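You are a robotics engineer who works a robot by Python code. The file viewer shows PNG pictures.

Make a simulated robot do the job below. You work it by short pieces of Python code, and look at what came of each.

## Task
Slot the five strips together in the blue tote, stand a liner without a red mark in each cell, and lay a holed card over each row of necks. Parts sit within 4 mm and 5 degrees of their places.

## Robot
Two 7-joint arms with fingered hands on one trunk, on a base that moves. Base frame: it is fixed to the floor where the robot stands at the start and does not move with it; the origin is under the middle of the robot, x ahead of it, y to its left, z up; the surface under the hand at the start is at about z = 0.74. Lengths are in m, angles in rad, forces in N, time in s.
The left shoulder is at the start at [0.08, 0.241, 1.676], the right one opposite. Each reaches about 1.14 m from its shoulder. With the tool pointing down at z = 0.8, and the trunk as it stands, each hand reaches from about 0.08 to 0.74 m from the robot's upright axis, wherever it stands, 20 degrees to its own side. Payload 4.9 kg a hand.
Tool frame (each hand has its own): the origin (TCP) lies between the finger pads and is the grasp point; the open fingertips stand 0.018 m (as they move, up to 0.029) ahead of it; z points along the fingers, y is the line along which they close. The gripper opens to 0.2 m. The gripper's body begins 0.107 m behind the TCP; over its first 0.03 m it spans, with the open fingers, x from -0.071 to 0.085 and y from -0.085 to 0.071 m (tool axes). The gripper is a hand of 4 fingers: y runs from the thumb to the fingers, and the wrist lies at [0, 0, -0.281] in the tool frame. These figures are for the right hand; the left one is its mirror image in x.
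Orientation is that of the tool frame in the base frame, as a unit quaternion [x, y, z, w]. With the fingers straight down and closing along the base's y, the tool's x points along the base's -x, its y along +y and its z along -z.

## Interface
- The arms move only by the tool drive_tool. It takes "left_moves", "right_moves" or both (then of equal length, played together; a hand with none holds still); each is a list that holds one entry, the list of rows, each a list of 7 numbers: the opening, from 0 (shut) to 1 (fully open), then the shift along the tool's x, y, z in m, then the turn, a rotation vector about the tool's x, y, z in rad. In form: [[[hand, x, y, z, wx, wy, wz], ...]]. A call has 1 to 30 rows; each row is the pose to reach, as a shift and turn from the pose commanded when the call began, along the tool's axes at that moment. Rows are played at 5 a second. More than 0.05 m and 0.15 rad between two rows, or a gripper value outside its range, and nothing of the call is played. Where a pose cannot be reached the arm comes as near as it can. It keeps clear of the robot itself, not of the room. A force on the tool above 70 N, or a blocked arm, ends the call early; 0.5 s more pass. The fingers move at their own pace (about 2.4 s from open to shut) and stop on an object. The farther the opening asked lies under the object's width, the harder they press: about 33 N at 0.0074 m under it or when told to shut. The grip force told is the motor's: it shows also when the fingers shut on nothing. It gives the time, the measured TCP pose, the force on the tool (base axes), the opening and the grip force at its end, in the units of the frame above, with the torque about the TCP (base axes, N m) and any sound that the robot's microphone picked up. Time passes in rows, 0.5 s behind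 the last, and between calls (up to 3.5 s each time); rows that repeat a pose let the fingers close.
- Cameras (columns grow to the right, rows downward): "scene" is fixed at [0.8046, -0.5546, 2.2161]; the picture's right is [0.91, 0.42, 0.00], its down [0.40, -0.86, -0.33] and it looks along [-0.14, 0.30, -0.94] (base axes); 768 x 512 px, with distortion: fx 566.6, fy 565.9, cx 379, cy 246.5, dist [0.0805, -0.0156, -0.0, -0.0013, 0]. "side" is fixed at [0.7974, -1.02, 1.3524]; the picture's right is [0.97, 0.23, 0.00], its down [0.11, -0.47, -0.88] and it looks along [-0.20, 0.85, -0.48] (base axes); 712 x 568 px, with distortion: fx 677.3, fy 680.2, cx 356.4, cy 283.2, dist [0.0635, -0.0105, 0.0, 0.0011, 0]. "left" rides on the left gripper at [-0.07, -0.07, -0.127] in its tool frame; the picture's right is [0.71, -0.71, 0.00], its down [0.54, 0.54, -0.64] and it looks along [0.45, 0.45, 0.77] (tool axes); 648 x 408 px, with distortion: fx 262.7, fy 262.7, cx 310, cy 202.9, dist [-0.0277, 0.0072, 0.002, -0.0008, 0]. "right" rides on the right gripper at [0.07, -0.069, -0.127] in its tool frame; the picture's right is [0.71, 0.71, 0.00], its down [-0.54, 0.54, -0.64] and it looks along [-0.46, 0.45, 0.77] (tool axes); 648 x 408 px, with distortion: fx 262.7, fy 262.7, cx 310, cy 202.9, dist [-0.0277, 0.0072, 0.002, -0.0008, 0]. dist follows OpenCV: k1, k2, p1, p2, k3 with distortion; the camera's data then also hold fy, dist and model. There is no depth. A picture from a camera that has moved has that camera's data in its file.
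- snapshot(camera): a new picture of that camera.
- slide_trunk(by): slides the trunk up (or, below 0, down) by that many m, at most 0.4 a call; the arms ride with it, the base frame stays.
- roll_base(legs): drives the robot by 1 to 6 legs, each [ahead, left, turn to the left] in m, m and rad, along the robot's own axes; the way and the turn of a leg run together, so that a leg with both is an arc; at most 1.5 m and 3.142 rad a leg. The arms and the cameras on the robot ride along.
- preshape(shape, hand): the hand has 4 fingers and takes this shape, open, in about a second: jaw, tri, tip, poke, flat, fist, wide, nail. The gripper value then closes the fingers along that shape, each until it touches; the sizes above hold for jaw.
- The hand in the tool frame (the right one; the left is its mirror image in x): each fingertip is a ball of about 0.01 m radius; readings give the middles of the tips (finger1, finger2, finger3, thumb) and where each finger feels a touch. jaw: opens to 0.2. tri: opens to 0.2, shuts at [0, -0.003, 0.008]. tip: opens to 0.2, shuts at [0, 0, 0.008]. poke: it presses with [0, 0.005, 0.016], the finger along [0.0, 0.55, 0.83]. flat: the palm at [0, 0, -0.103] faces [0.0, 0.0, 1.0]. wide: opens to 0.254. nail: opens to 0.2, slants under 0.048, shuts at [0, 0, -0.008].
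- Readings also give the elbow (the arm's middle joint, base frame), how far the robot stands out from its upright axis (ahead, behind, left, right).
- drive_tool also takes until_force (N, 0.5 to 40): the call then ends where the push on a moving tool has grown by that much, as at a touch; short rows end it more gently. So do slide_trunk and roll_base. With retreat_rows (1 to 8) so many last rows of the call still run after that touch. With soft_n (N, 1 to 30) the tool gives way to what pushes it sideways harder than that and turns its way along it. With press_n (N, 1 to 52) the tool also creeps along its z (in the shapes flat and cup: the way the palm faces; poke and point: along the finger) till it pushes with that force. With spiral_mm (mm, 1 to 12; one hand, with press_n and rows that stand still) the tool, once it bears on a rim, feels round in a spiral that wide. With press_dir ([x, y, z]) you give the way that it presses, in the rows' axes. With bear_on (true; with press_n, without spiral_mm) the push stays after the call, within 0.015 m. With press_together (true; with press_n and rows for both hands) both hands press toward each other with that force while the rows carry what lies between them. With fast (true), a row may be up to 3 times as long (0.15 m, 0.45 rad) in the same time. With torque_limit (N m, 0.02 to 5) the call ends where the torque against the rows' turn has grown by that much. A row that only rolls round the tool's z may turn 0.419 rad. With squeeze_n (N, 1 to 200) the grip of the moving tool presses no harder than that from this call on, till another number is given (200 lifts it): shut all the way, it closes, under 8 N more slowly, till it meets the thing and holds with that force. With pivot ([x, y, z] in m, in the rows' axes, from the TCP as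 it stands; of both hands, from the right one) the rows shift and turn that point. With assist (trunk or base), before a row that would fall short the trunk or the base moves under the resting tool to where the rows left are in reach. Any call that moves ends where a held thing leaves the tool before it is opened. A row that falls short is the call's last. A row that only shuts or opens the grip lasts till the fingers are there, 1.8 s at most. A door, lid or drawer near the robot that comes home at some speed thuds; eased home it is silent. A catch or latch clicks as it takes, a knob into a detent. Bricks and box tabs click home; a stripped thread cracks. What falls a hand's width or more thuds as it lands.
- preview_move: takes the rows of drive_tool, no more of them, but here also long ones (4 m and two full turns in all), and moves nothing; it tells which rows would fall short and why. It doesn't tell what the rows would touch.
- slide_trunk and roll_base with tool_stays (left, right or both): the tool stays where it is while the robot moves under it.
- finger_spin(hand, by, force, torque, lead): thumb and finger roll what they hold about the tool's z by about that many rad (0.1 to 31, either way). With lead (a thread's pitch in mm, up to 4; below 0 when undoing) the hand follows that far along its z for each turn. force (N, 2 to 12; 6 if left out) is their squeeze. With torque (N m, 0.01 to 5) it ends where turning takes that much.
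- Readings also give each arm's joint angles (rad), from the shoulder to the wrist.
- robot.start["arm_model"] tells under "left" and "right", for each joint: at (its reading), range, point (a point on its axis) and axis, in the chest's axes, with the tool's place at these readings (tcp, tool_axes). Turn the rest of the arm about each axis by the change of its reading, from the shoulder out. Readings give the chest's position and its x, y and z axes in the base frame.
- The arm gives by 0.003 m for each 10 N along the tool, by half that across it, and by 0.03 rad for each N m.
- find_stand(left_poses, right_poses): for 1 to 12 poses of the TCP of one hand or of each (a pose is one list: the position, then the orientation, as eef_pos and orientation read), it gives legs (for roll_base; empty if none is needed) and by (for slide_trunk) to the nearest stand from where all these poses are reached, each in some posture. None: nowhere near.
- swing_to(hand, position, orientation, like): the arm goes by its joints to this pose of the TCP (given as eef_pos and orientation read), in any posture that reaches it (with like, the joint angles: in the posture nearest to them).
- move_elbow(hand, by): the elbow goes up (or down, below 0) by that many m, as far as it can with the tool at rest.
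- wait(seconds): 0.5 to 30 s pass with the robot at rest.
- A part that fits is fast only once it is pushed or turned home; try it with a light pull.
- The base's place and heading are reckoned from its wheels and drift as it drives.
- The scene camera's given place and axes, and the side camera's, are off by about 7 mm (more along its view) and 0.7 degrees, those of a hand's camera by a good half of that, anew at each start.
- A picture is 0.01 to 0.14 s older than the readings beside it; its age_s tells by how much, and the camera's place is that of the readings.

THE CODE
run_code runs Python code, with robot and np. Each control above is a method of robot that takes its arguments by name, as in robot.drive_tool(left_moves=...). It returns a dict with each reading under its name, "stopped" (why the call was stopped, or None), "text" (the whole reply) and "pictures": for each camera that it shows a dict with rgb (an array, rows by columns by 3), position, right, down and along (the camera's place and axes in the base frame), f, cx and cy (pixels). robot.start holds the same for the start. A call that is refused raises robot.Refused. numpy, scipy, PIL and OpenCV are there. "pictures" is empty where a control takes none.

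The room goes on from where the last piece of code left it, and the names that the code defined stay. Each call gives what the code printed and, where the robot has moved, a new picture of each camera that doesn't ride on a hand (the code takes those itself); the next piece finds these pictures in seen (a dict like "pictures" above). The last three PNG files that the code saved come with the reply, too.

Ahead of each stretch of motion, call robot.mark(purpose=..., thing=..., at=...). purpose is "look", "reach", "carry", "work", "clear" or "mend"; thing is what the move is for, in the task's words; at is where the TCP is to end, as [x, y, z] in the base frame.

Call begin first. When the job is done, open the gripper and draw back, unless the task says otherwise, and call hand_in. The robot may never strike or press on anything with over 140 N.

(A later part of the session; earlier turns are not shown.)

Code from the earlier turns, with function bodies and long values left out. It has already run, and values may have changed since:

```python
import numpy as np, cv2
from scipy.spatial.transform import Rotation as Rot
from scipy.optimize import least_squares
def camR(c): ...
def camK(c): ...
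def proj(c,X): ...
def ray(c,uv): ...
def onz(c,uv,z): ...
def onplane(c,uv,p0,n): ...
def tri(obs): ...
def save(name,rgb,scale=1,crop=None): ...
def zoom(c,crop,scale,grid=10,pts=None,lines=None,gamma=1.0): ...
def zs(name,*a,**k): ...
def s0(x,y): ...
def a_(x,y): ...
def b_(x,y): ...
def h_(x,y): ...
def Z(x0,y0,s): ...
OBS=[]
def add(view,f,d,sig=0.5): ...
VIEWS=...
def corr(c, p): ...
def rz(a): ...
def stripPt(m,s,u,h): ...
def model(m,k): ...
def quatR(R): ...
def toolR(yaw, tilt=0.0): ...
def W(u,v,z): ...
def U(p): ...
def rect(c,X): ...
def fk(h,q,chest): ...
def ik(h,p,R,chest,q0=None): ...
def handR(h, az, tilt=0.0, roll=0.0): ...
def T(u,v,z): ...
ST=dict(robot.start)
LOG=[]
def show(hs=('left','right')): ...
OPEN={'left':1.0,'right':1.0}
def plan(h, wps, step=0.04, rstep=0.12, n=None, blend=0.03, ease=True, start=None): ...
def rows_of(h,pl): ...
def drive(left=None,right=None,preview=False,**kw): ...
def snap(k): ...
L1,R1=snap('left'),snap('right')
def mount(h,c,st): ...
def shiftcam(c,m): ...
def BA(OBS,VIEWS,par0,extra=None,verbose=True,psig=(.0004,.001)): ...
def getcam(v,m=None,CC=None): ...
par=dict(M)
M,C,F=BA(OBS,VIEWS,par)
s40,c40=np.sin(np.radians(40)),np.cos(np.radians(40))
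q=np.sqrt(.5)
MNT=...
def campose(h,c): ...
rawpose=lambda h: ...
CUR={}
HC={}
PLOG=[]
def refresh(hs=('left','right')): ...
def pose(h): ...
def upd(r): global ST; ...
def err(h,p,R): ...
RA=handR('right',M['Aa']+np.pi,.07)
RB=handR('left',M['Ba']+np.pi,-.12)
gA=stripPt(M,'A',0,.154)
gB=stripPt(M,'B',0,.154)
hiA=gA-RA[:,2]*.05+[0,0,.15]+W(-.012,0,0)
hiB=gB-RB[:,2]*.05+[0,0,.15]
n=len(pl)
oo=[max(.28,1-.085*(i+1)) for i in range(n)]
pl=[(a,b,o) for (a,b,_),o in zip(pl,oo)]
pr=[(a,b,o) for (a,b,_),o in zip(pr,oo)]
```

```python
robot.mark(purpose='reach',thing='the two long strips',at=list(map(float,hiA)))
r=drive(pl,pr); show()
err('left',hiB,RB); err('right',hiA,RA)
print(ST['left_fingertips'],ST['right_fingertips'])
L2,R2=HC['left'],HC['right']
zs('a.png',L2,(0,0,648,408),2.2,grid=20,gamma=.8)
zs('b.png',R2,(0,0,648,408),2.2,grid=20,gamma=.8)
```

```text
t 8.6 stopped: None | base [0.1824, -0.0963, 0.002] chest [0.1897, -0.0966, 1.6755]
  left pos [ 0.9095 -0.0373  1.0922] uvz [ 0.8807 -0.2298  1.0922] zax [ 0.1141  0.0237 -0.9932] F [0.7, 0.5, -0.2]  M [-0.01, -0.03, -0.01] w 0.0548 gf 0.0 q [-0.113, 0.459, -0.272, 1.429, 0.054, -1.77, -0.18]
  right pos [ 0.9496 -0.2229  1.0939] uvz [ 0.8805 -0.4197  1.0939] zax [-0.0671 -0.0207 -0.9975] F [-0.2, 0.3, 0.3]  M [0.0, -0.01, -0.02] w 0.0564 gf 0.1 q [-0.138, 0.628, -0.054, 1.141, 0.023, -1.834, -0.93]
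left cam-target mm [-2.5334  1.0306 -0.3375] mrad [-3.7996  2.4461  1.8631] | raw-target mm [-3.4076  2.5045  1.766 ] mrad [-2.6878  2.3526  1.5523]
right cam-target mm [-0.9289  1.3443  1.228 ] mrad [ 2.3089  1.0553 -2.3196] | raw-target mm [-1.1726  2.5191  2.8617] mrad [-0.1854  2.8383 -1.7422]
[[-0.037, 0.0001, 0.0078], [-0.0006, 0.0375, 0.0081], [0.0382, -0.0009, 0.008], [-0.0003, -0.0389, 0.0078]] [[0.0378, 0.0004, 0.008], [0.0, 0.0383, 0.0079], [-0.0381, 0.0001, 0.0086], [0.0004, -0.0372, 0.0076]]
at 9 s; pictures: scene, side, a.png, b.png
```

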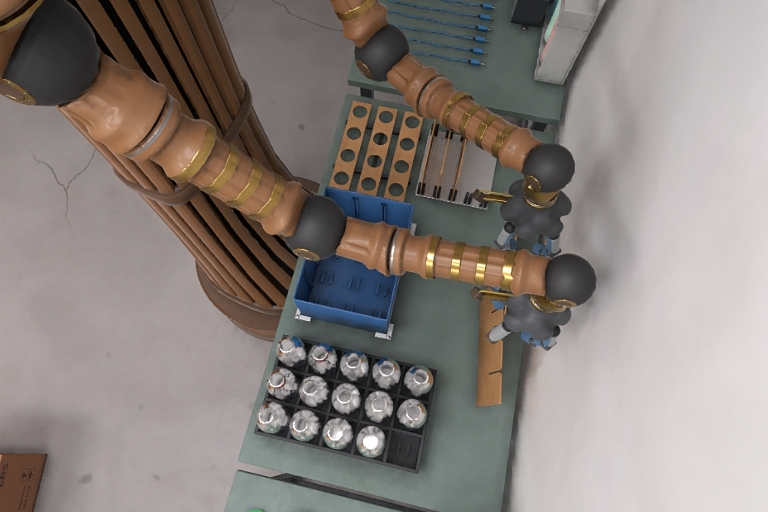

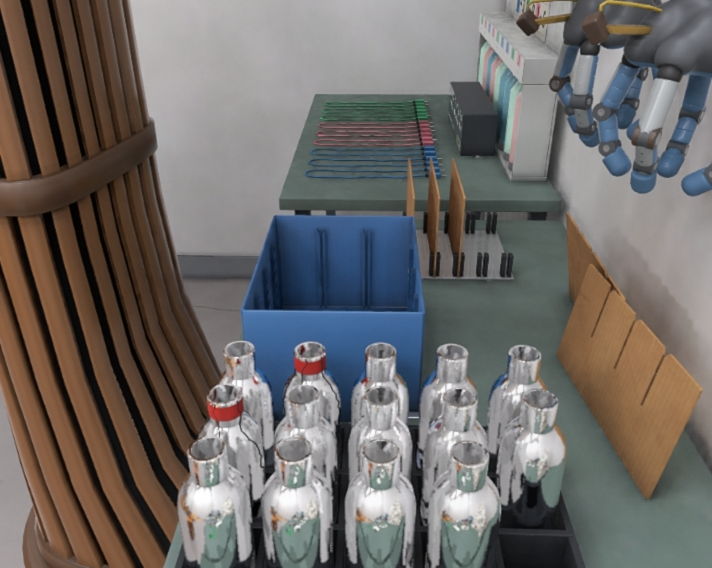

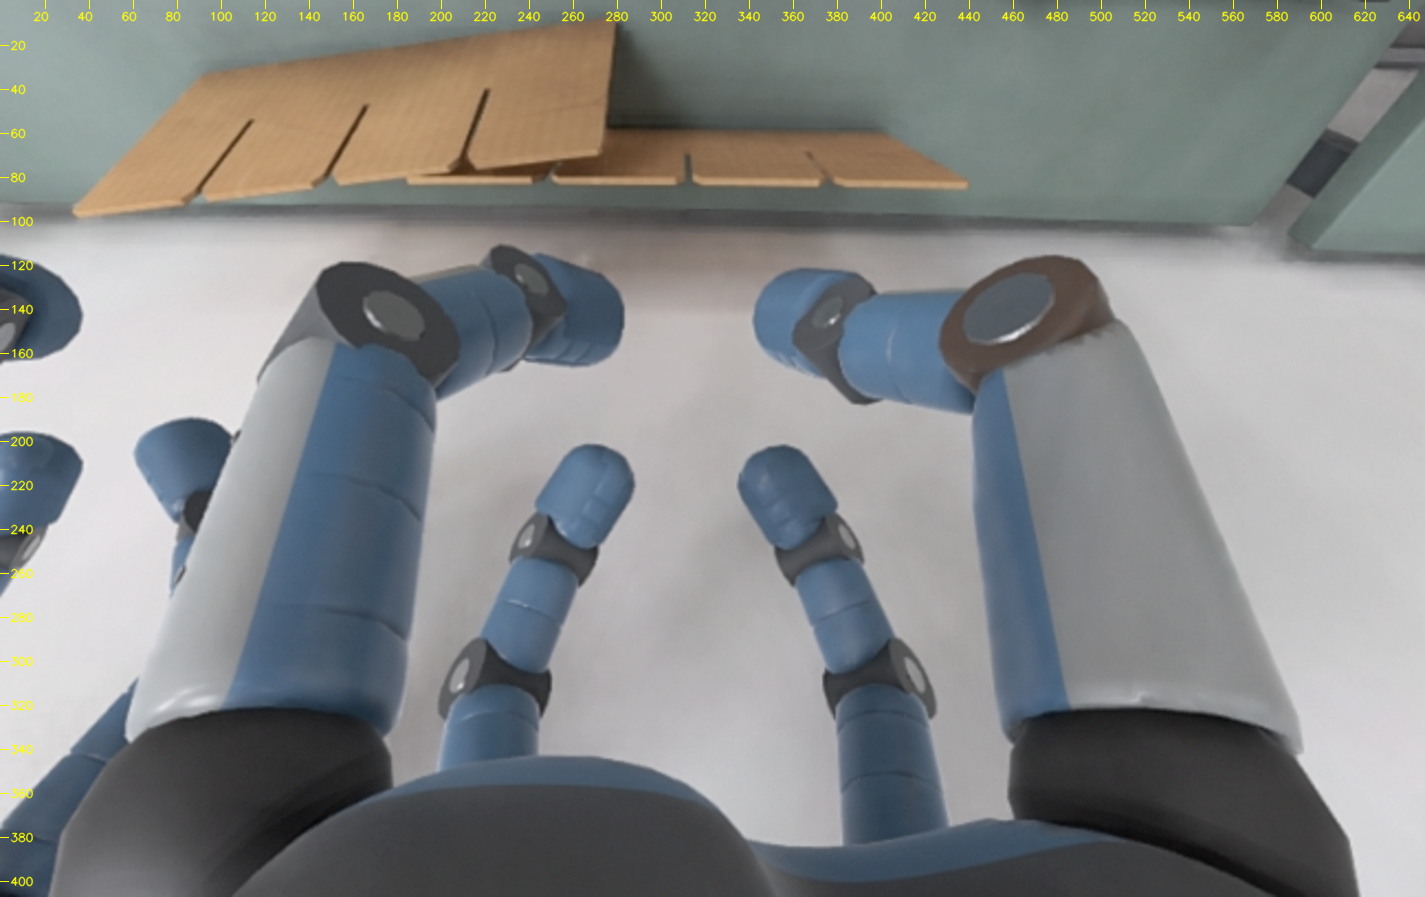

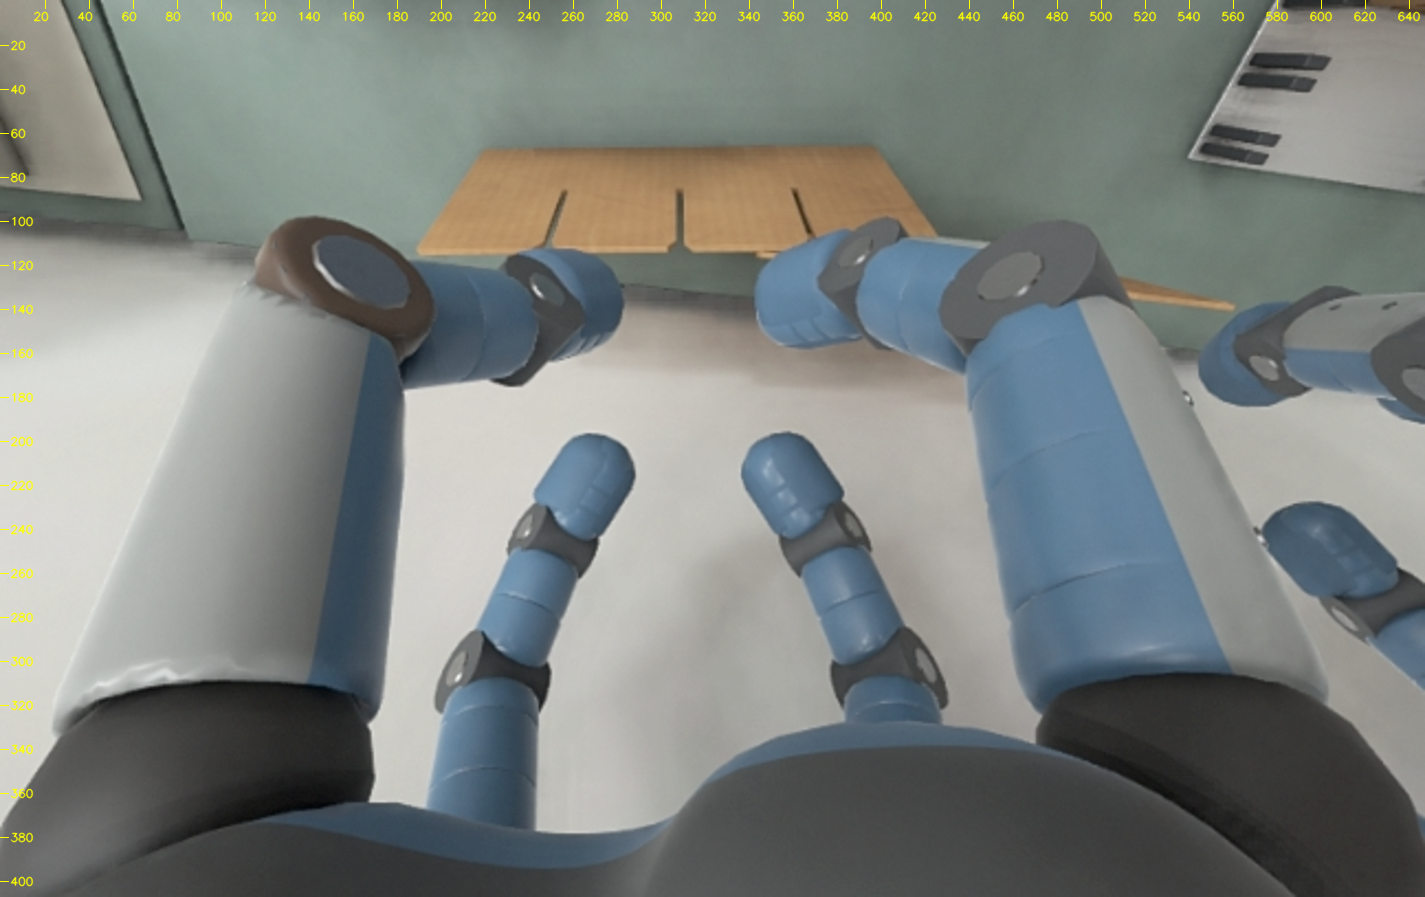

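```python
add('L2',Z(0,0,2.2),{'A_tn':(73,213),'A_bn':(205,75),'A_bf':(616,22),'A_tf':(602,152),'A_s0':(251,123),'A_s1':(366,107),'A_s2':(487,92),'B_tn':(408,179),'B_tf':(967,185),'B_bf':(884,135),'B_s1':(688,156),'B_s2':(809,154)},.8)
add('R2',Z(0,0,2.2),{'A_tn':(417,250),'A_bn':(482,152),'A_bf':(874,147),'A_s0':(566,192),'A_s1':(679,191),'A_s2':(794,190),'B_tf':(1234,307),'rack_nr':(1188,158)},.8)
VIEWS['L2']=dict(c=L2,kind='left'); VIEWS['R2']=dict(c=R2,kind='right')
# commanded pose by dead reckoning, filtered with the noisy readings
CMD={'left':(hiB+np.array([-.0015,.001,0]),RB),'right':(hiA+np.array([-.0005,.001,.001]),RA)}; GAIN=.2
def meas(h):
    a,b=CUR[h]; c,d=rawpose(h); return (a+c)/2,Rot.from_matrix([b,d]).mean([2,1]).as_matrix()
def pose(h): return CMD[h]
def settle(h,g=None):
    g=GAIN if g is None else g
    p,R=CMD[h]; a,b=meas(h)
    CMD[h]=(p+g*(a-p),Rot.from_rotvec(g*Rot.from_matrix(b@R.T).as_rotvec()).as_matrix()@R)
def err(h,p=None,R=None):
    if p is None: p,R=CMD[h]
    a,b=CUR[h]; c,d=rawpose(h)
    print(h,'cam-cmd mm',np.round((a-p)*1e3,1),'mrad',np.round(Rot.from_matrix(b@R.T).as_rotvec()*1e3,1),'| raw-cmd mm',np.round((c-p)*1e3,1),'mrad',np.round(Rot.from_matrix(d@R.T).as_rotvec()*1e3,1))
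def drive(left=None,right=None,preview=False,quiet=False,**kw):
    a={}
    if left: a['left_moves']=[rows_of('left',left)]
    if right: a['right_moves']=[rows_of('right',right)]
    if preview: return robot.preview_move(**a)['text']
    r=upd(robot.drive_tool(**a,**kw))
    for h,pl in(('left',left),('right',right)):
        if not pl: continue
        OPEN[h]=pl[-1][2]; CMD[h]=(pl[-1][0],pl[-1][1])
        if not quiet: err(h)
        if r['stopped'] or 'press_n' in kw or 'soft_n' in kw or np.linalg.norm(meas(h)[0]-CMD[h][0])>.006: settle(h,1.)
    return r
def trunk(by,**kw):
    r=upd(robot.slide_trunk(by=by,**kw))
    for h in CMD:
        if kw.get('tool_stays') not in(h,'both'): CMD[h]=(CMD[h][0]+[0,0,by],CMD[h][1])
        err(h)
    return r
robot.mark(purpose='reach',thing='the two long strips',at=list(map(float,hiA-[0,0,.15])))
r=trunk(-.15); show()
L3,R3=HC['left'],HC['right']
zs('a.png',L3,(0,0,648,408),2.2,grid=20,gamma=.8)
zs('b.png',R3,(0,0,648,408),2.2,grid=20,gamma=.8)
```

```text
left cam-cmd mm [-1.1 -0.5  1. ] mrad [-2.8  1.3  1.8] | raw-cmd mm [-2.5  0.1  1.3] mrad [-2.7  2.4  1.6]
right cam-cmd mm [-0.4  1.9  1.2] mrad [ 3.   1.  -2.5] | raw-cmd mm [-2.3  1.6  3. ] mrad [-0.2  2.8 -1.7]
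t 11.0 stopped: None | base [0.1825, -0.0963, 0.002] chest [0.1888, -0.0978, 1.5262]
  left pos [ 0.9105 -0.0373  0.9425] uvz [ 0.8817 -0.2301  0.9425] zax [ 0.1166  0.0273 -0.9928] F [0.3, 0.2, -0.2]  M [0.0, 0.0, -0.02] w 0.0548 gf 0.0 q [-0.108, 0.463, -0.281, 1.428, 0.058, -1.77, -0.176]
  right pos [ 0.9501 -0.2232  0.9436] uvz [ 0.8809 -0.4202  0.9436] zax [-0.066  -0.0231 -0.9976] F [-0.6, 0.0, -0.6]  M [0.03, 0.01, 0.0] w 0.0564 gf 0.0 q [-0.147, 0.63, -0.04, 1.14, 0.014, -1.836, -0.935]
at 11 s; pictures: scene, side, a.png, b.png
```

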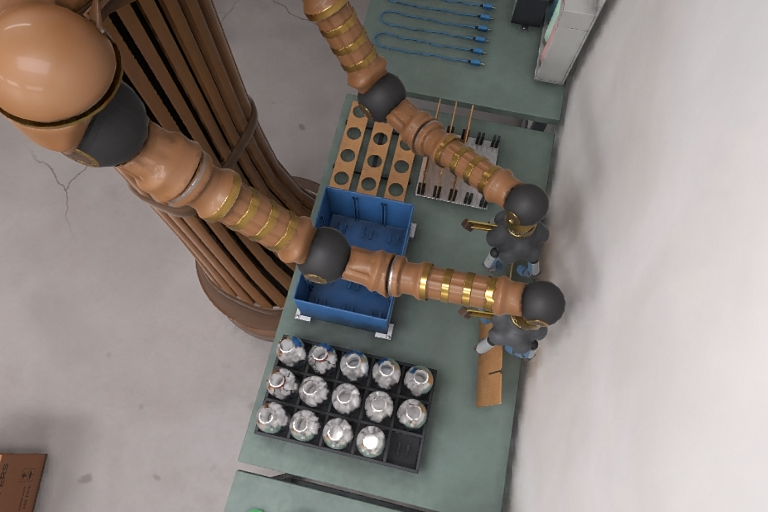

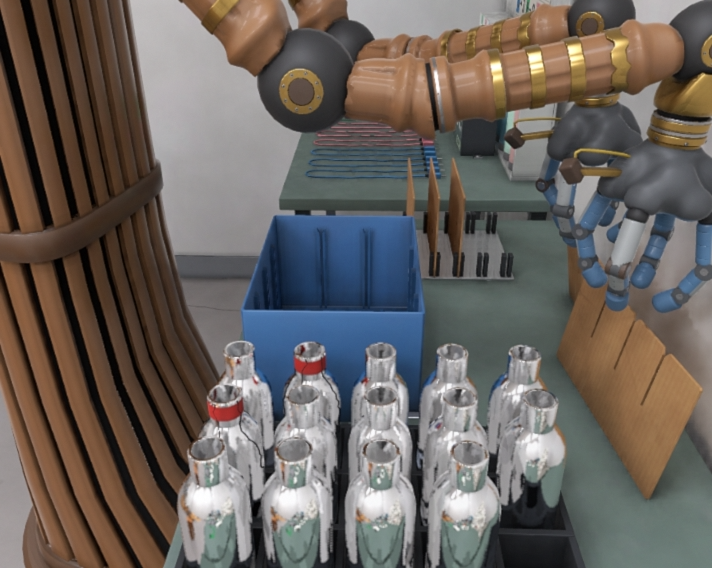

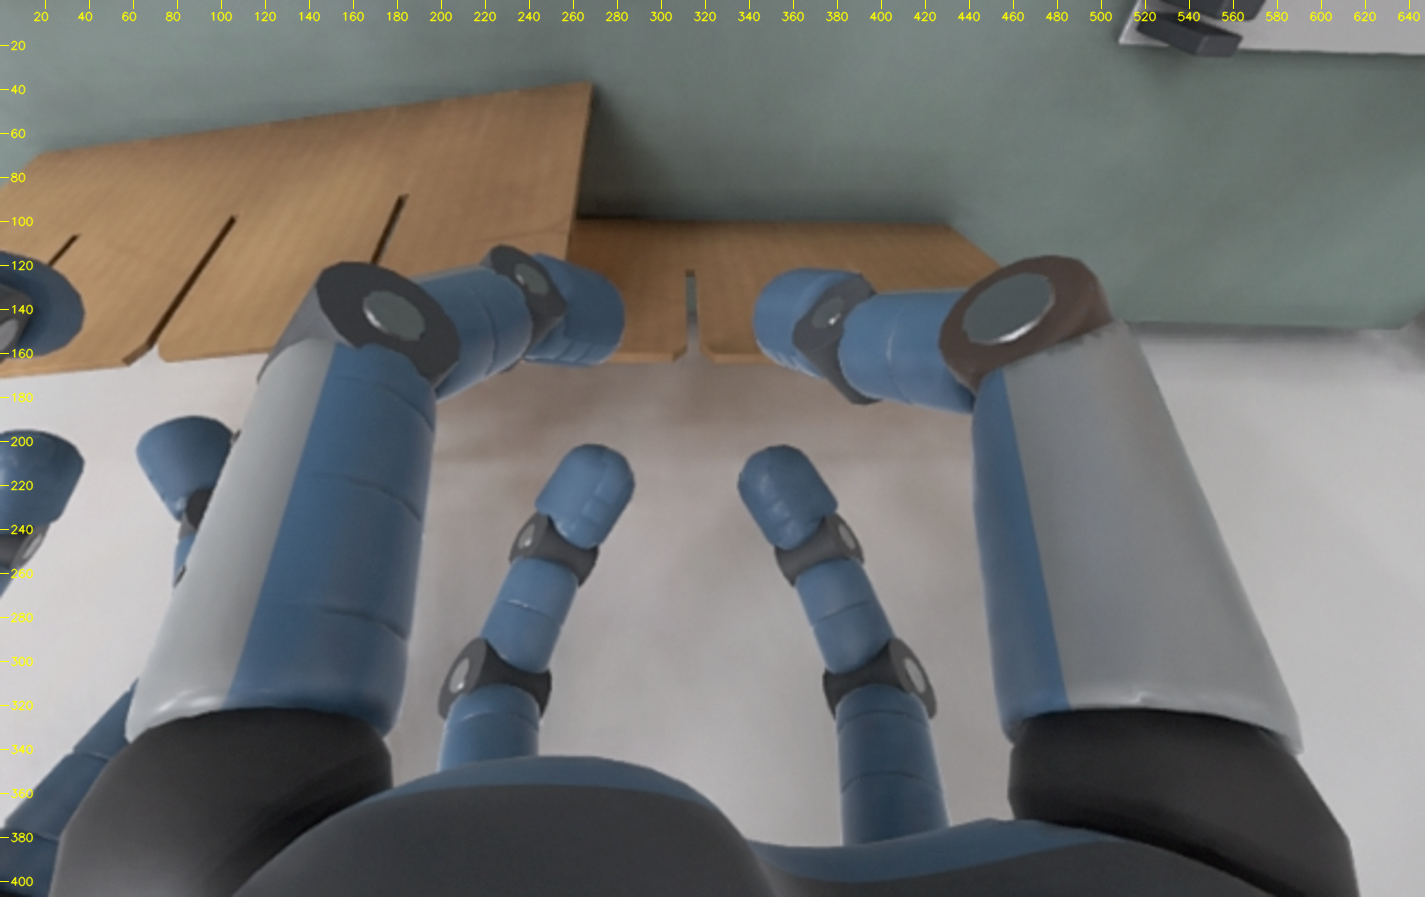

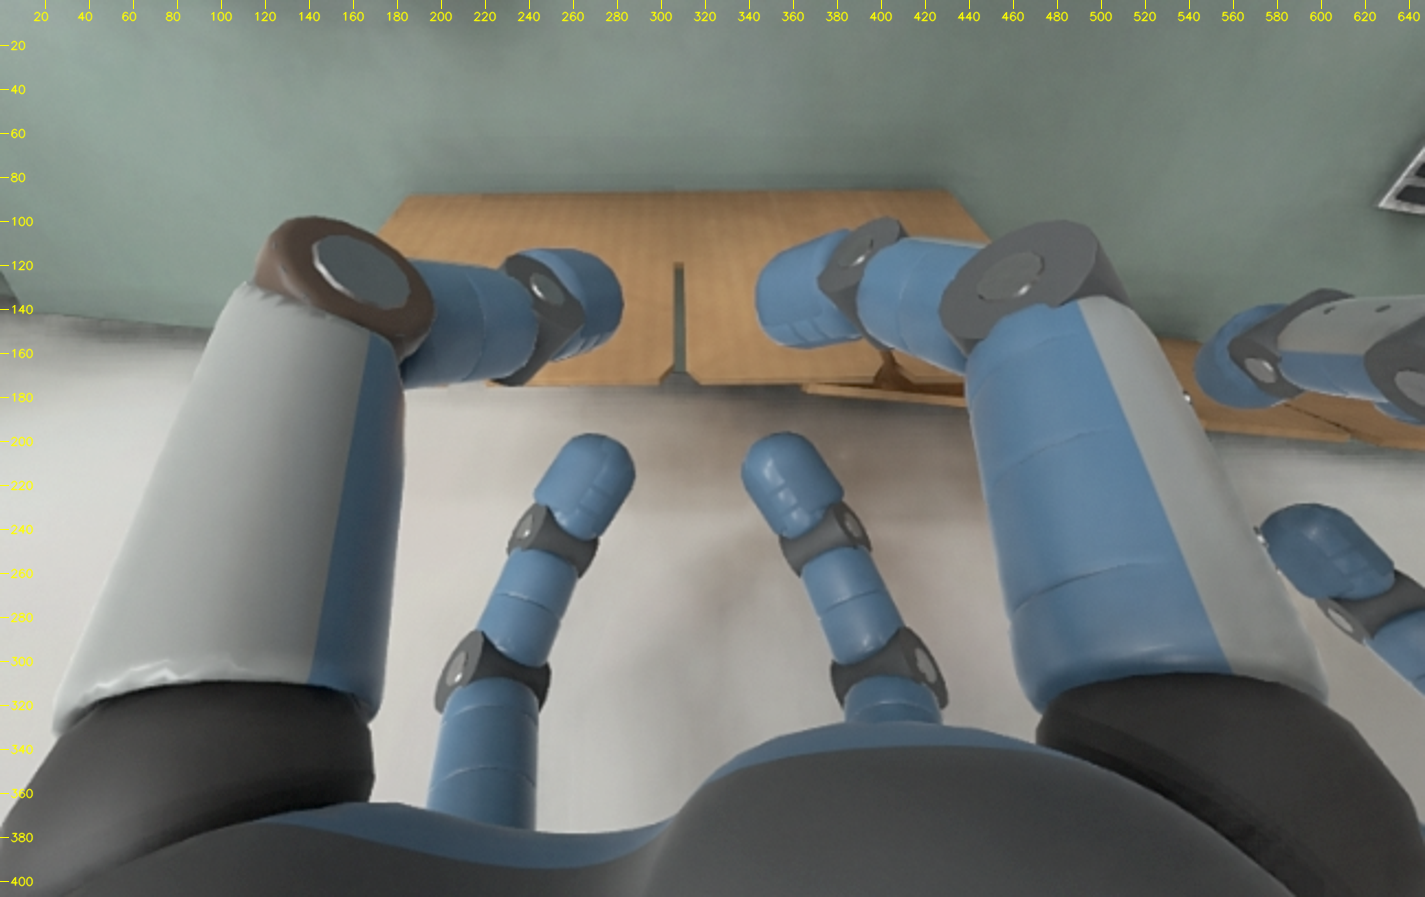

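```python
add('L3',Z(0,0,2.2),{'A_bn':(38,155),'A_bf':(593,83),'A_s0':(77,237),'A_s1':(234,217),'A_s2':(404,197),'B_bf':(948,227),'B_s1':(690,272),'rack_nr':(1119,44)},.8)
add('R3',Z(0,0,2.2),{'A_bn':(409,197),'A_bf':(947,191),'A_s1':(679,264),'B_tn':(803,388),'rack_nr':(1378,207)},.8)
VIEWS['L3']=dict(c=L3,kind='left'); VIEWS['R3']=dict(c=R3,kind='right')
M,C,F=BA(OBS,VIEWS,dict(M),psig=(.0008,.0015))
TY=M['tyaw']; tc=np.array([M['tx'],M['ty'],0])
nA=np.array([np.cos(M['Aa']),np.sin(M['Aa']),0]); nB=np.array([np.cos(M['Ba']),np.sin(M['Ba']),0])
gA=stripPt(M,'A',0,.153); gB=stripPt(M,'B',0,.153)
print(gA,gB)
for h,s,v in(('right','A','R3'),('left','B','L3')):
    c=getcam(v); print(proj(c,[stripPt(M,s,0,M['SH'])])*2.2+.6)
```

```text
cost 75.96185583318265 459
tx=0.5609(1.0) ty=-0.1766(1.0) tyaw=0.2151(2.3) tw=0.1149(0.4) tl=0.1519(0.5) tz=0.9147(2.4) twall=0.0045(0.7) fz=0.7445(3.1) kx=0.6912(1.0) ky=-0.4971(1.2) kyaw=0.2134(2.3) kpx=0.0782(0.2) kpy=0.0782(0.3) kz=0.9312(2.3) cz=0.7580(3.1) cp=0.0752(0.4) cw=0.0289(0.2) cl=0.1455(0.7) c0x=0.3766(1.8) c0y=0.1596(1.8) c0a=0.2101(3.6) c1x=0.4546(1.5) c1y=0.1767(1.8) c1a=0.2120(3.4) c2x=0.5326(1.3) c2y=0.1937(1.8) c2a=0.2125(3.2) Ax=0.9375(0.8) Ay=-0.2294(0.8) Aa=0.3359(2.5) At=0.1740(3.5) Bx=0.9469(1.0) By=-0.0266(0.9) Ba=0.2287(3.2) Bt=-0.1724(5.2) SL=0.1486(0.4) SH=0.1615(0.7) z0=0.7387(2.4) sp=0.0756(0.4) sd=0.0812(0.6) ox=-0.0001(1.2) oy=0.0003(1.4) oa=-0.0003(1.6)
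scene [-0.0033  0.0026 -0.0112  0.0049  0.0001 -0.0051] [0.0034 0.0033 0.004  0.0022 0.0023 0.0024]
side [-0.0003  0.0029 -0.005   0.0053 -0.0092 -0.0015] [0.0021 0.0023 0.0028 0.0014 0.002  0.0016]
left [-0.002  -0.0005  0.0018 -0.0003  0.0039 -0.0001] [0.001  0.0017 0.0019 0.0021 0.002  0.0018]
right [-0.0022  0.0027  0.0043  0.0004 -0.0005  0.0078] [0.0011 0.0015 0.0021 0.0016 0.0018 0.002 ]
br_nr [ 0.7222 -0.3118  0.7593]; rack_nl [0.6098 0.1001 0.7407]; rack_nr [0.8135 0.1435 0.7449]; s0_f [0.5774 0.3153 0.907 ]; s1_f [0.6212 0.3238 0.9072]; s2_f [0.6649 0.3337 0.9072]; s0_n [0.6217 0.1076 0.9035]; s1_n [0.6671 0.1117 0.9056]; s2_n [0.7113 0.1207 0.9061]; 
 [('SD', 'n41', [-1.2, 0.2]), ('SD', 'B_bf', [-0.4, -2.5]), ('L2', 'B_tn', [-0.7, 1.2]), ('L2', 'B_tf', [1.1, 0.4]), ('L2', 'B_s2', [-1.4, 0.4])]
[ 0.9625 -0.2207  0.8894] [ 0.9213 -0.0325  0.8895]
[[679.5752 378.0062]]
[[693.2158 357.748 ]]
at 11 s; pictures: none, as the robot has not moved
```

```python
RA=handR('right',M['Aa']+np.pi,.07); RB=handR('left',M['Ba']+np.pi,-.12)
tA=gA-nA*.006; tB=gB+nB*.003
pr=plan('right',[(tA-RA[:,2]*.03,RA,.28),(tA,RA,.28)],step=.016,n=6,blend=.01)
pl=plan('left',[(tB-RB[:,2]*.03,RB,.28),(tB,RB,.28)],step=.016,n=6,blend=.01)
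robot.mark(purpose='reach',thing='the two long strips',at=list(map(float,tA)))
r=drive(pl,pr,until_force=4); show()
zs('a.png',HC['left'],(0,0,648,408),1.5,grid=0,gamma=.8)
zs('b.png',HC['right'],(0,0,648,408),1.5,grid=0,gamma=.8)
```

```text
left cam-cmd mm [-0.9  0.   0.4] mrad [-0.4 -0.2  2. ] | raw-cmd mm [-1.3 -0.4  0.6] mrad [0.1 1.5 1.1]
right cam-cmd mm [-1.4  1.1 -0.4] mrad [1.1 2.8 1. ] | raw-cmd mm [-1.4  0.5  1.4] mrad [-0.2  2.8 -0.7]
t 13.7 stopped: None | base [0.1824, -0.0963, 0.002] chest [0.1893, -0.0979, 1.5261]
  left pos [ 0.9242 -0.0318  0.8895] uvz [ 0.8961 -0.2283  0.8895] zax [ 0.1166  0.0271 -0.9928] F [-0.1, -0.2, -1.5]  M [0.02, -0.02, -0.03] w 0.0548 gf 0.0 q [-0.108, 0.471, -0.278, 1.279, 0.058, -1.632, -0.188]
  right pos [ 0.9569 -0.2227  0.8894] uvz [ 0.8873 -0.4218  0.8894] zax [-0.066  -0.0231 -0.9976] F [0.4, 0.4, -0.4]  M [-0.01, 0.02, 0.03] w 0.0564 gf 0.0 q [-0.147, 0.646, -0.042, 0.979, 0.016, -1.691, -0.937]
at 14 s; pictures: scene, side, a.png, b.png
```

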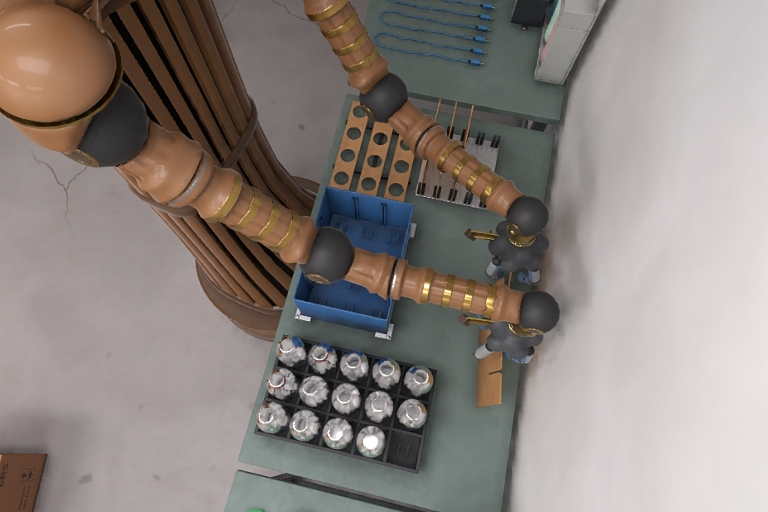

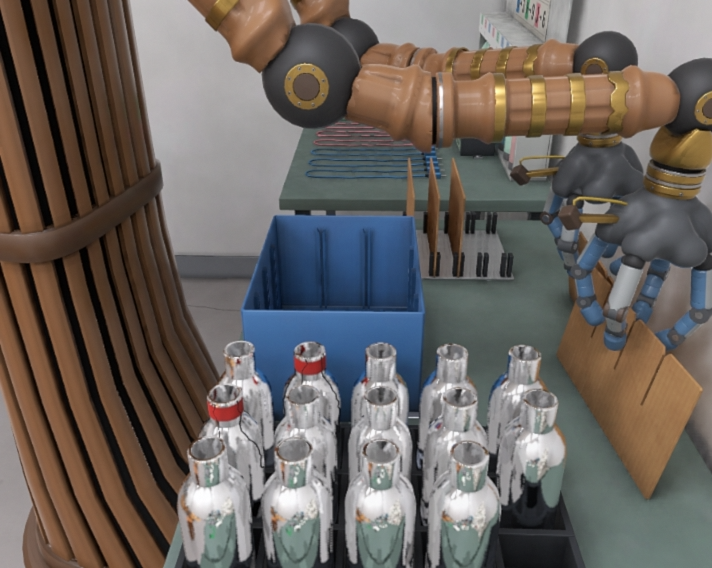

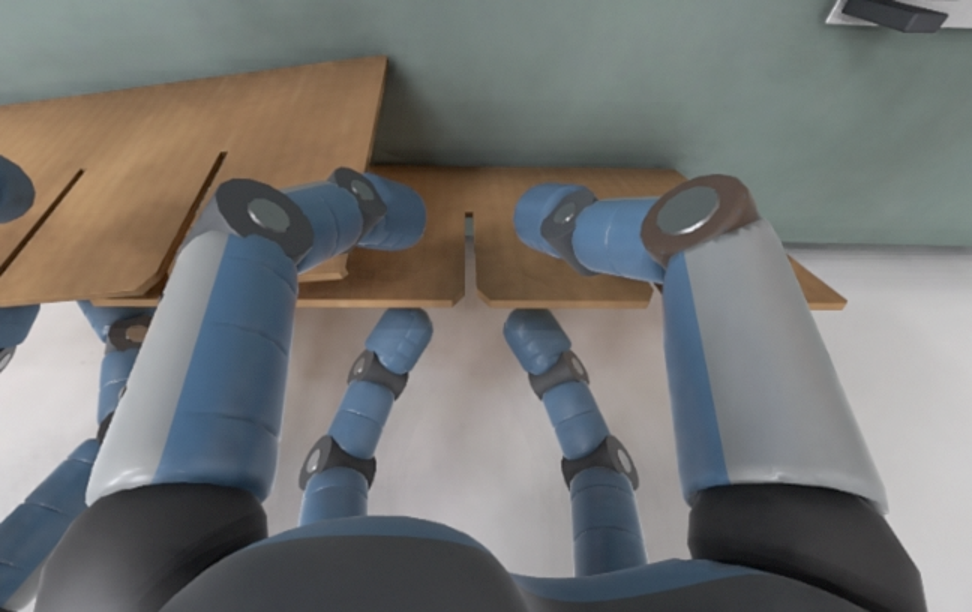

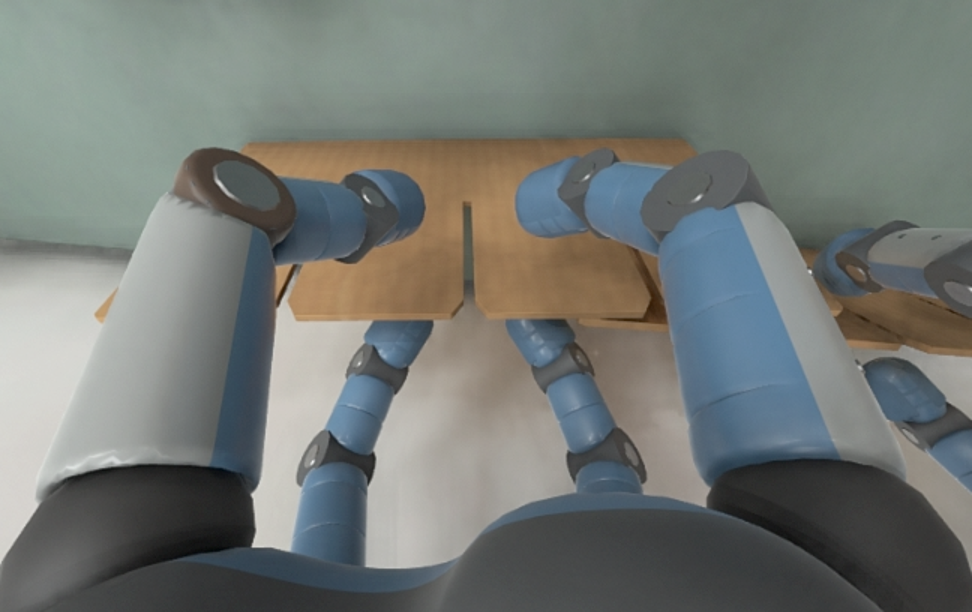

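```python
os_=[.22,.16,.11,.06,0,0,0]; fr=[.25,.5,.8,1,1,1,1]
pr=[(tA-nA*.008*f,RA,o) for o,f in zip(os_,fr)]
pl=[(tB+nB*.004*f,RB,o) for o,f in zip(os_,fr)]
r=drive(pl,pr,squeeze_n=25); show()
print(ST['left_fingertips'],ST['right_fingertips'])
zs('a.png',HC['left'],(0,0,648,408),2.2,grid=20,gamma=.8)
zs('b.png',HC['right'],(0,0,648,408),2.2,grid=20,gamma=.8)
```

```text
left cam-cmd mm [-0.5 -2.5 -0.4] mrad [-3.   3.   1.9] | raw-cmd mm [-1.4 -0.7  1.3] mrad [-0.6 -1.2  1. ]
right cam-cmd mm [-0.6  0.6 -1.2] mrad [4.2 1.7 1.6] | raw-cmd mm [-1.8  0.8  1.3] mrad [-0.2  2.8 -0.7]
t 15.9 stopped: None | base [0.1824, -0.0963, 0.002] chest [0.1893, -0.0978, 1.5261]
  left pos [ 0.9281 -0.0309  0.8895] uvz [ 0.9001 -0.2283  0.8895] zax [ 0.1166  0.0271 -0.9928] F [-0.1, 0.4, 0.3] [0.08, 0.24, 0.28] M [-0.02, -0.02, 0.02] w 0.0168 gf 25.2 q [-0.108, 0.482, -0.276, 1.265, 0.061, -1.627, -0.188]
  right pos [ 0.9493 -0.2253  0.8894] uvz [ 0.8794 -0.4227  0.8894] zax [-0.066  -0.0231 -0.9976] F [0.1, -0.1, -0.8] [0.17, 0.09, 0.17] M [-0.04, -0.01, -0.02] w 0.0122 gf 25.5 q [-0.141, 0.621, -0.044, 1.021, 0.016, -1.709, -0.939]
   left_touch [[-0.0064, 0.0019, 0.0044], [-0.0012, 0.0055, 0.0036], [0.0063, -0.001, 0.004], [0.0018, -0.0071, 0.005]]
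   right_touch [[0.0064, 0.0011, 0.0046], [0.0007, 0.0064, 0.005], [-0.006, -0.0007, 0.0062], [-0.0019, -0.006, 0.0061]]
[[-0.0111, -0.001, 0.0036], [0.0013, 0.011, 0.0038], [0.0113, 0.0014, 0.0041], [0.0002, -0.0115, 0.0044]] [[0.0107, -0.0006, 0.0051], [-0.0001, 0.0106, 0.0048], [-0.011, 0.0006, 0.0062], [-0.0001, -0.0111, 0.006]]
at 16 s; pictures: scene, side, a.png, b.png
```

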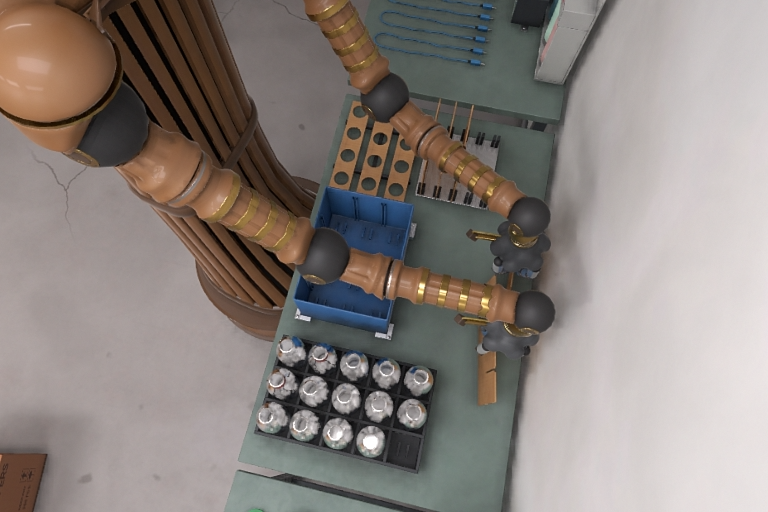

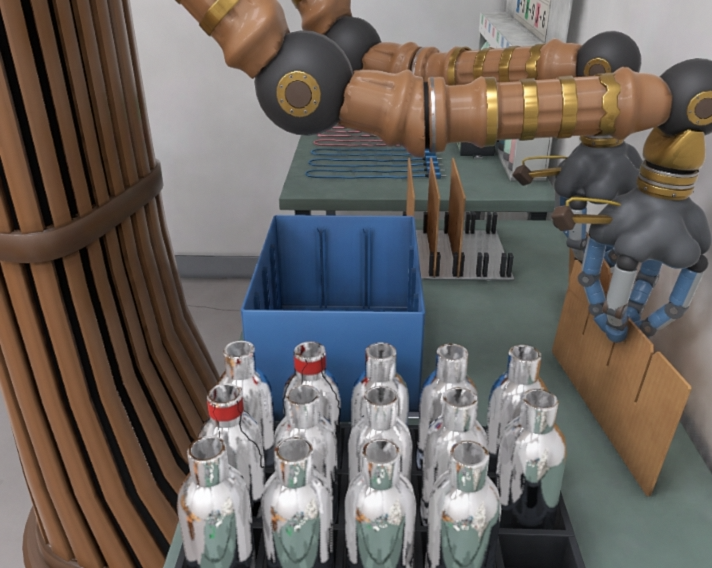

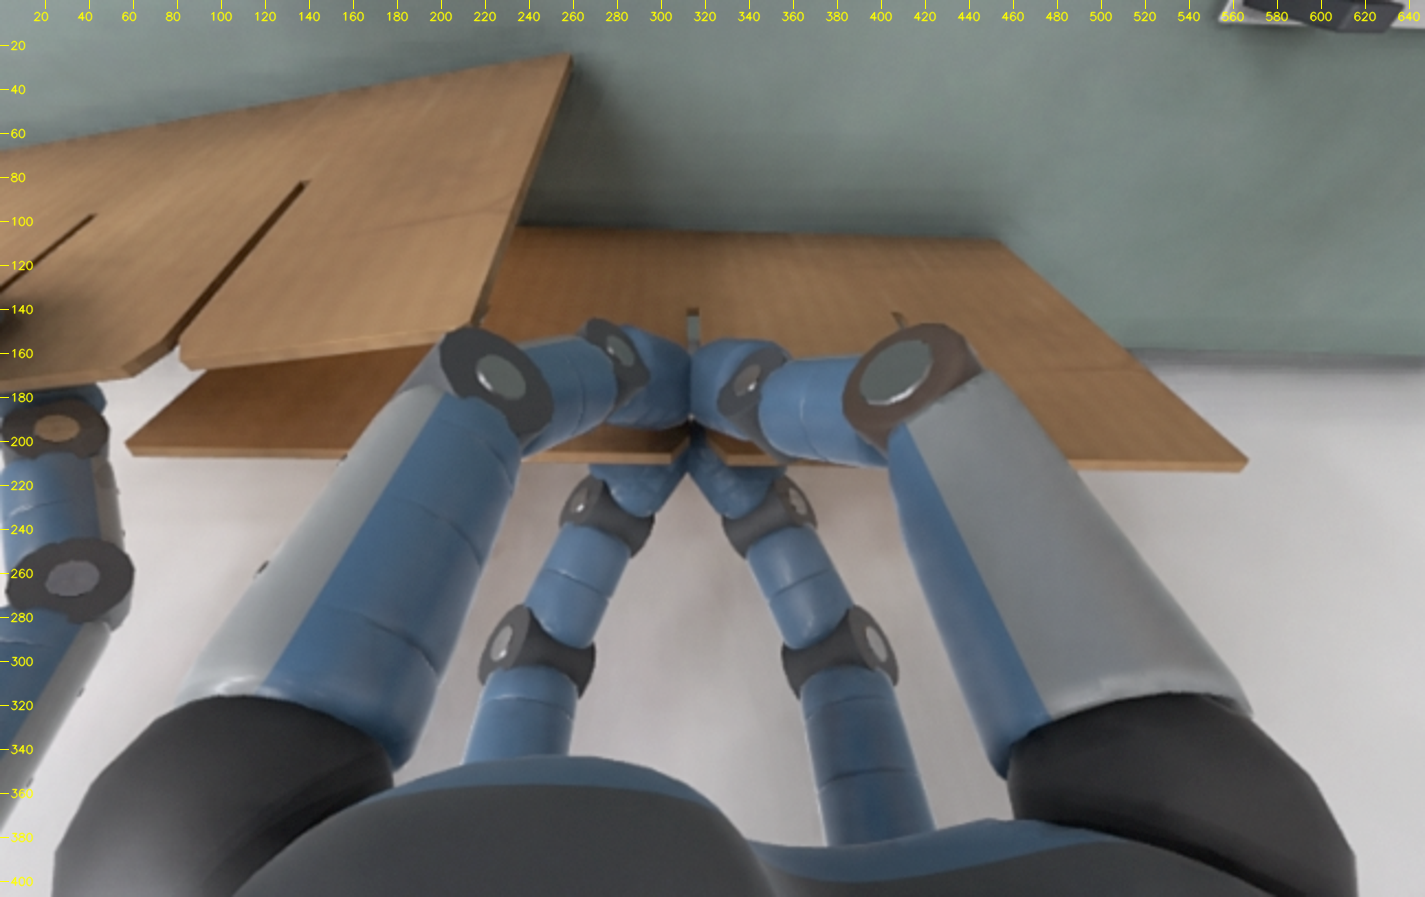

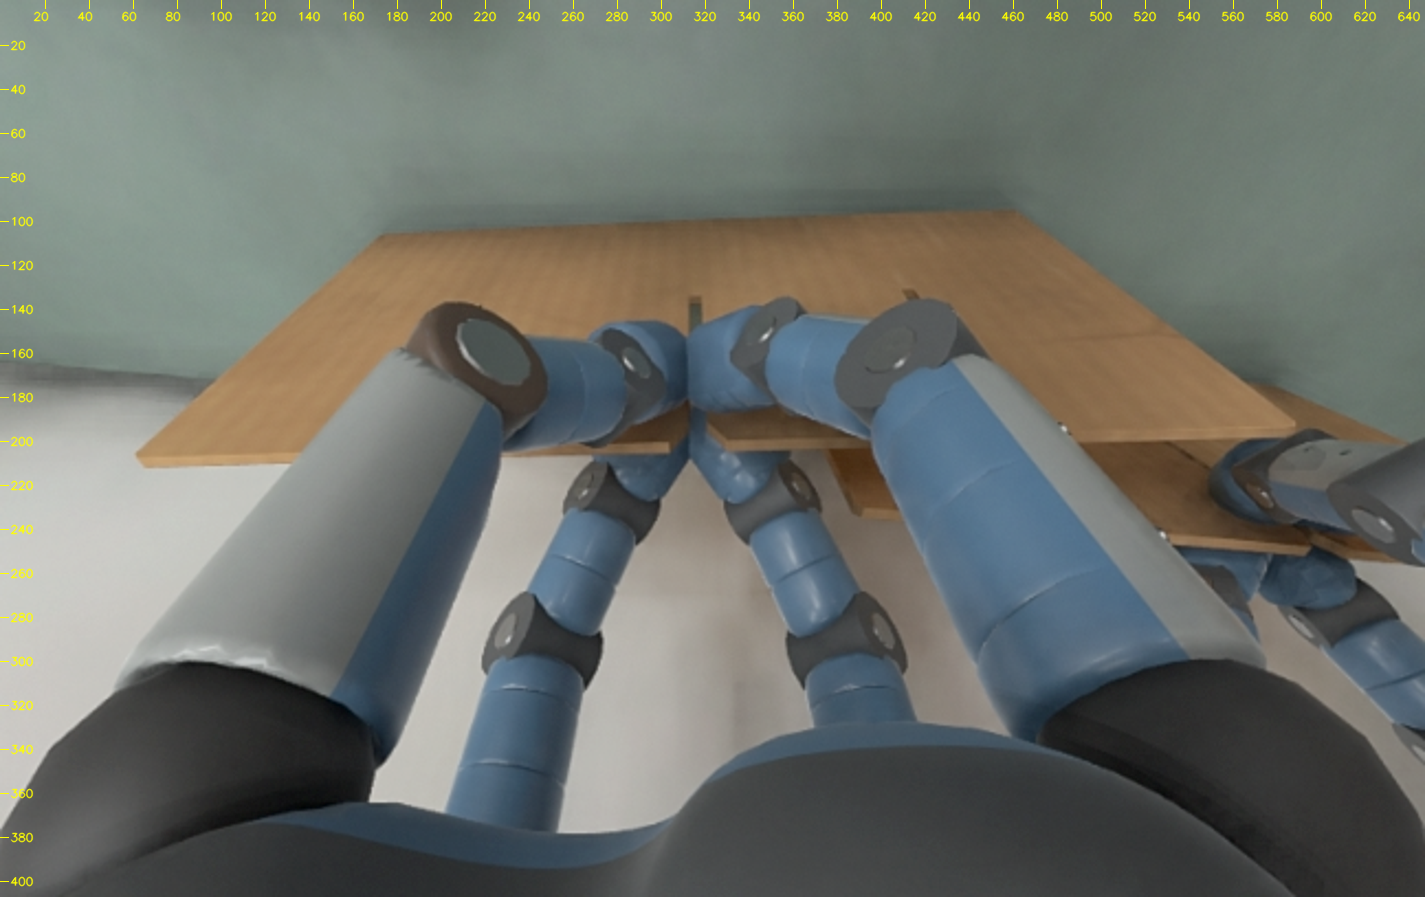

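```python
robot.mark(purpose='carry',thing='the two long strips',at=list(map(float,CMD['right'][0]+[0,0,.23])))
r=trunk(.23); show()
print(ST['left_fingertips'],ST['right_fingertips'])
zs('a.png',HC['left'],(0,0,648,408),2.2,grid=20,gamma=.8)
zs('b.png',HC['right'],(0,0,648,408),2.2,grid=20,gamma=.8)
```

```text
left cam-cmd mm [ 2.  -1.5 -0.6] mrad [-0.7  1.8  3.9] | raw-cmd mm [ 0.7 -0.9 -0.5] mrad [ 1.1 -0.2  1.1]
right cam-cmd mm [-0.3  0.5 -0.9] mrad [1.6 0.8 0.1] | raw-cmd mm [-0.5 -0.4 -0.4] mrad [-0.2  2.8 -0.7]
t 19.3 stopped: None | base [0.1824, -0.0963, 0.002] chest [0.1903, -0.0981, 1.7531]
  left pos [ 0.9281 -0.0309  1.1195] uvz [ 0.9001 -0.2283  1.1195] zax [ 0.1166  0.0271 -0.9928] F [1.5, 0.2, 0.7]  M [0.0, 0.04, 0.02] w 0.0168 gf 25.1 q [-0.112, 0.482, -0.272, 1.267, 0.059, -1.63, -0.19]
  right pos [ 0.9493 -0.2253  1.1194] uvz [ 0.8794 -0.4227  1.1194] zax [-0.066  -0.0231 -0.9976] F [0.0, -0.3, 0.0]  M [0.0, -0.02, -0.02] w 0.0123 gf 25.1 q [-0.143, 0.62, -0.044, 1.028, 0.016, -1.712, -0.939]
   left_touch [[-0.0063, 0.0027, 0.0054], [-0.0016, 0.0064, 0.0039], [0.0063, -0.0017, 0.0036], [0.0018, -0.0075, 0.0055]]
   right_touch [[0.0061, 0.0011, 0.0048], [0.0008, 0.006, 0.0046], [-0.0071, -0.0018, 0.0062], [-0.0031, -0.0072, 0.0061]]
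[[-0.0111, -0.001, 0.0036], [0.0013, 0.011, 0.0038], [0.0114, 0.001, 0.0041], [0.0002, -0.0115, 0.0044]] [[0.0107, -0.0006, 0.0051], [-0.0014, 0.0114, 0.005], [-0.0115, 0.0002, 0.0062], [0.0, -0.0115, 0.0061]]
at 19 s; pictures: scene, side, a.png, b.png
```

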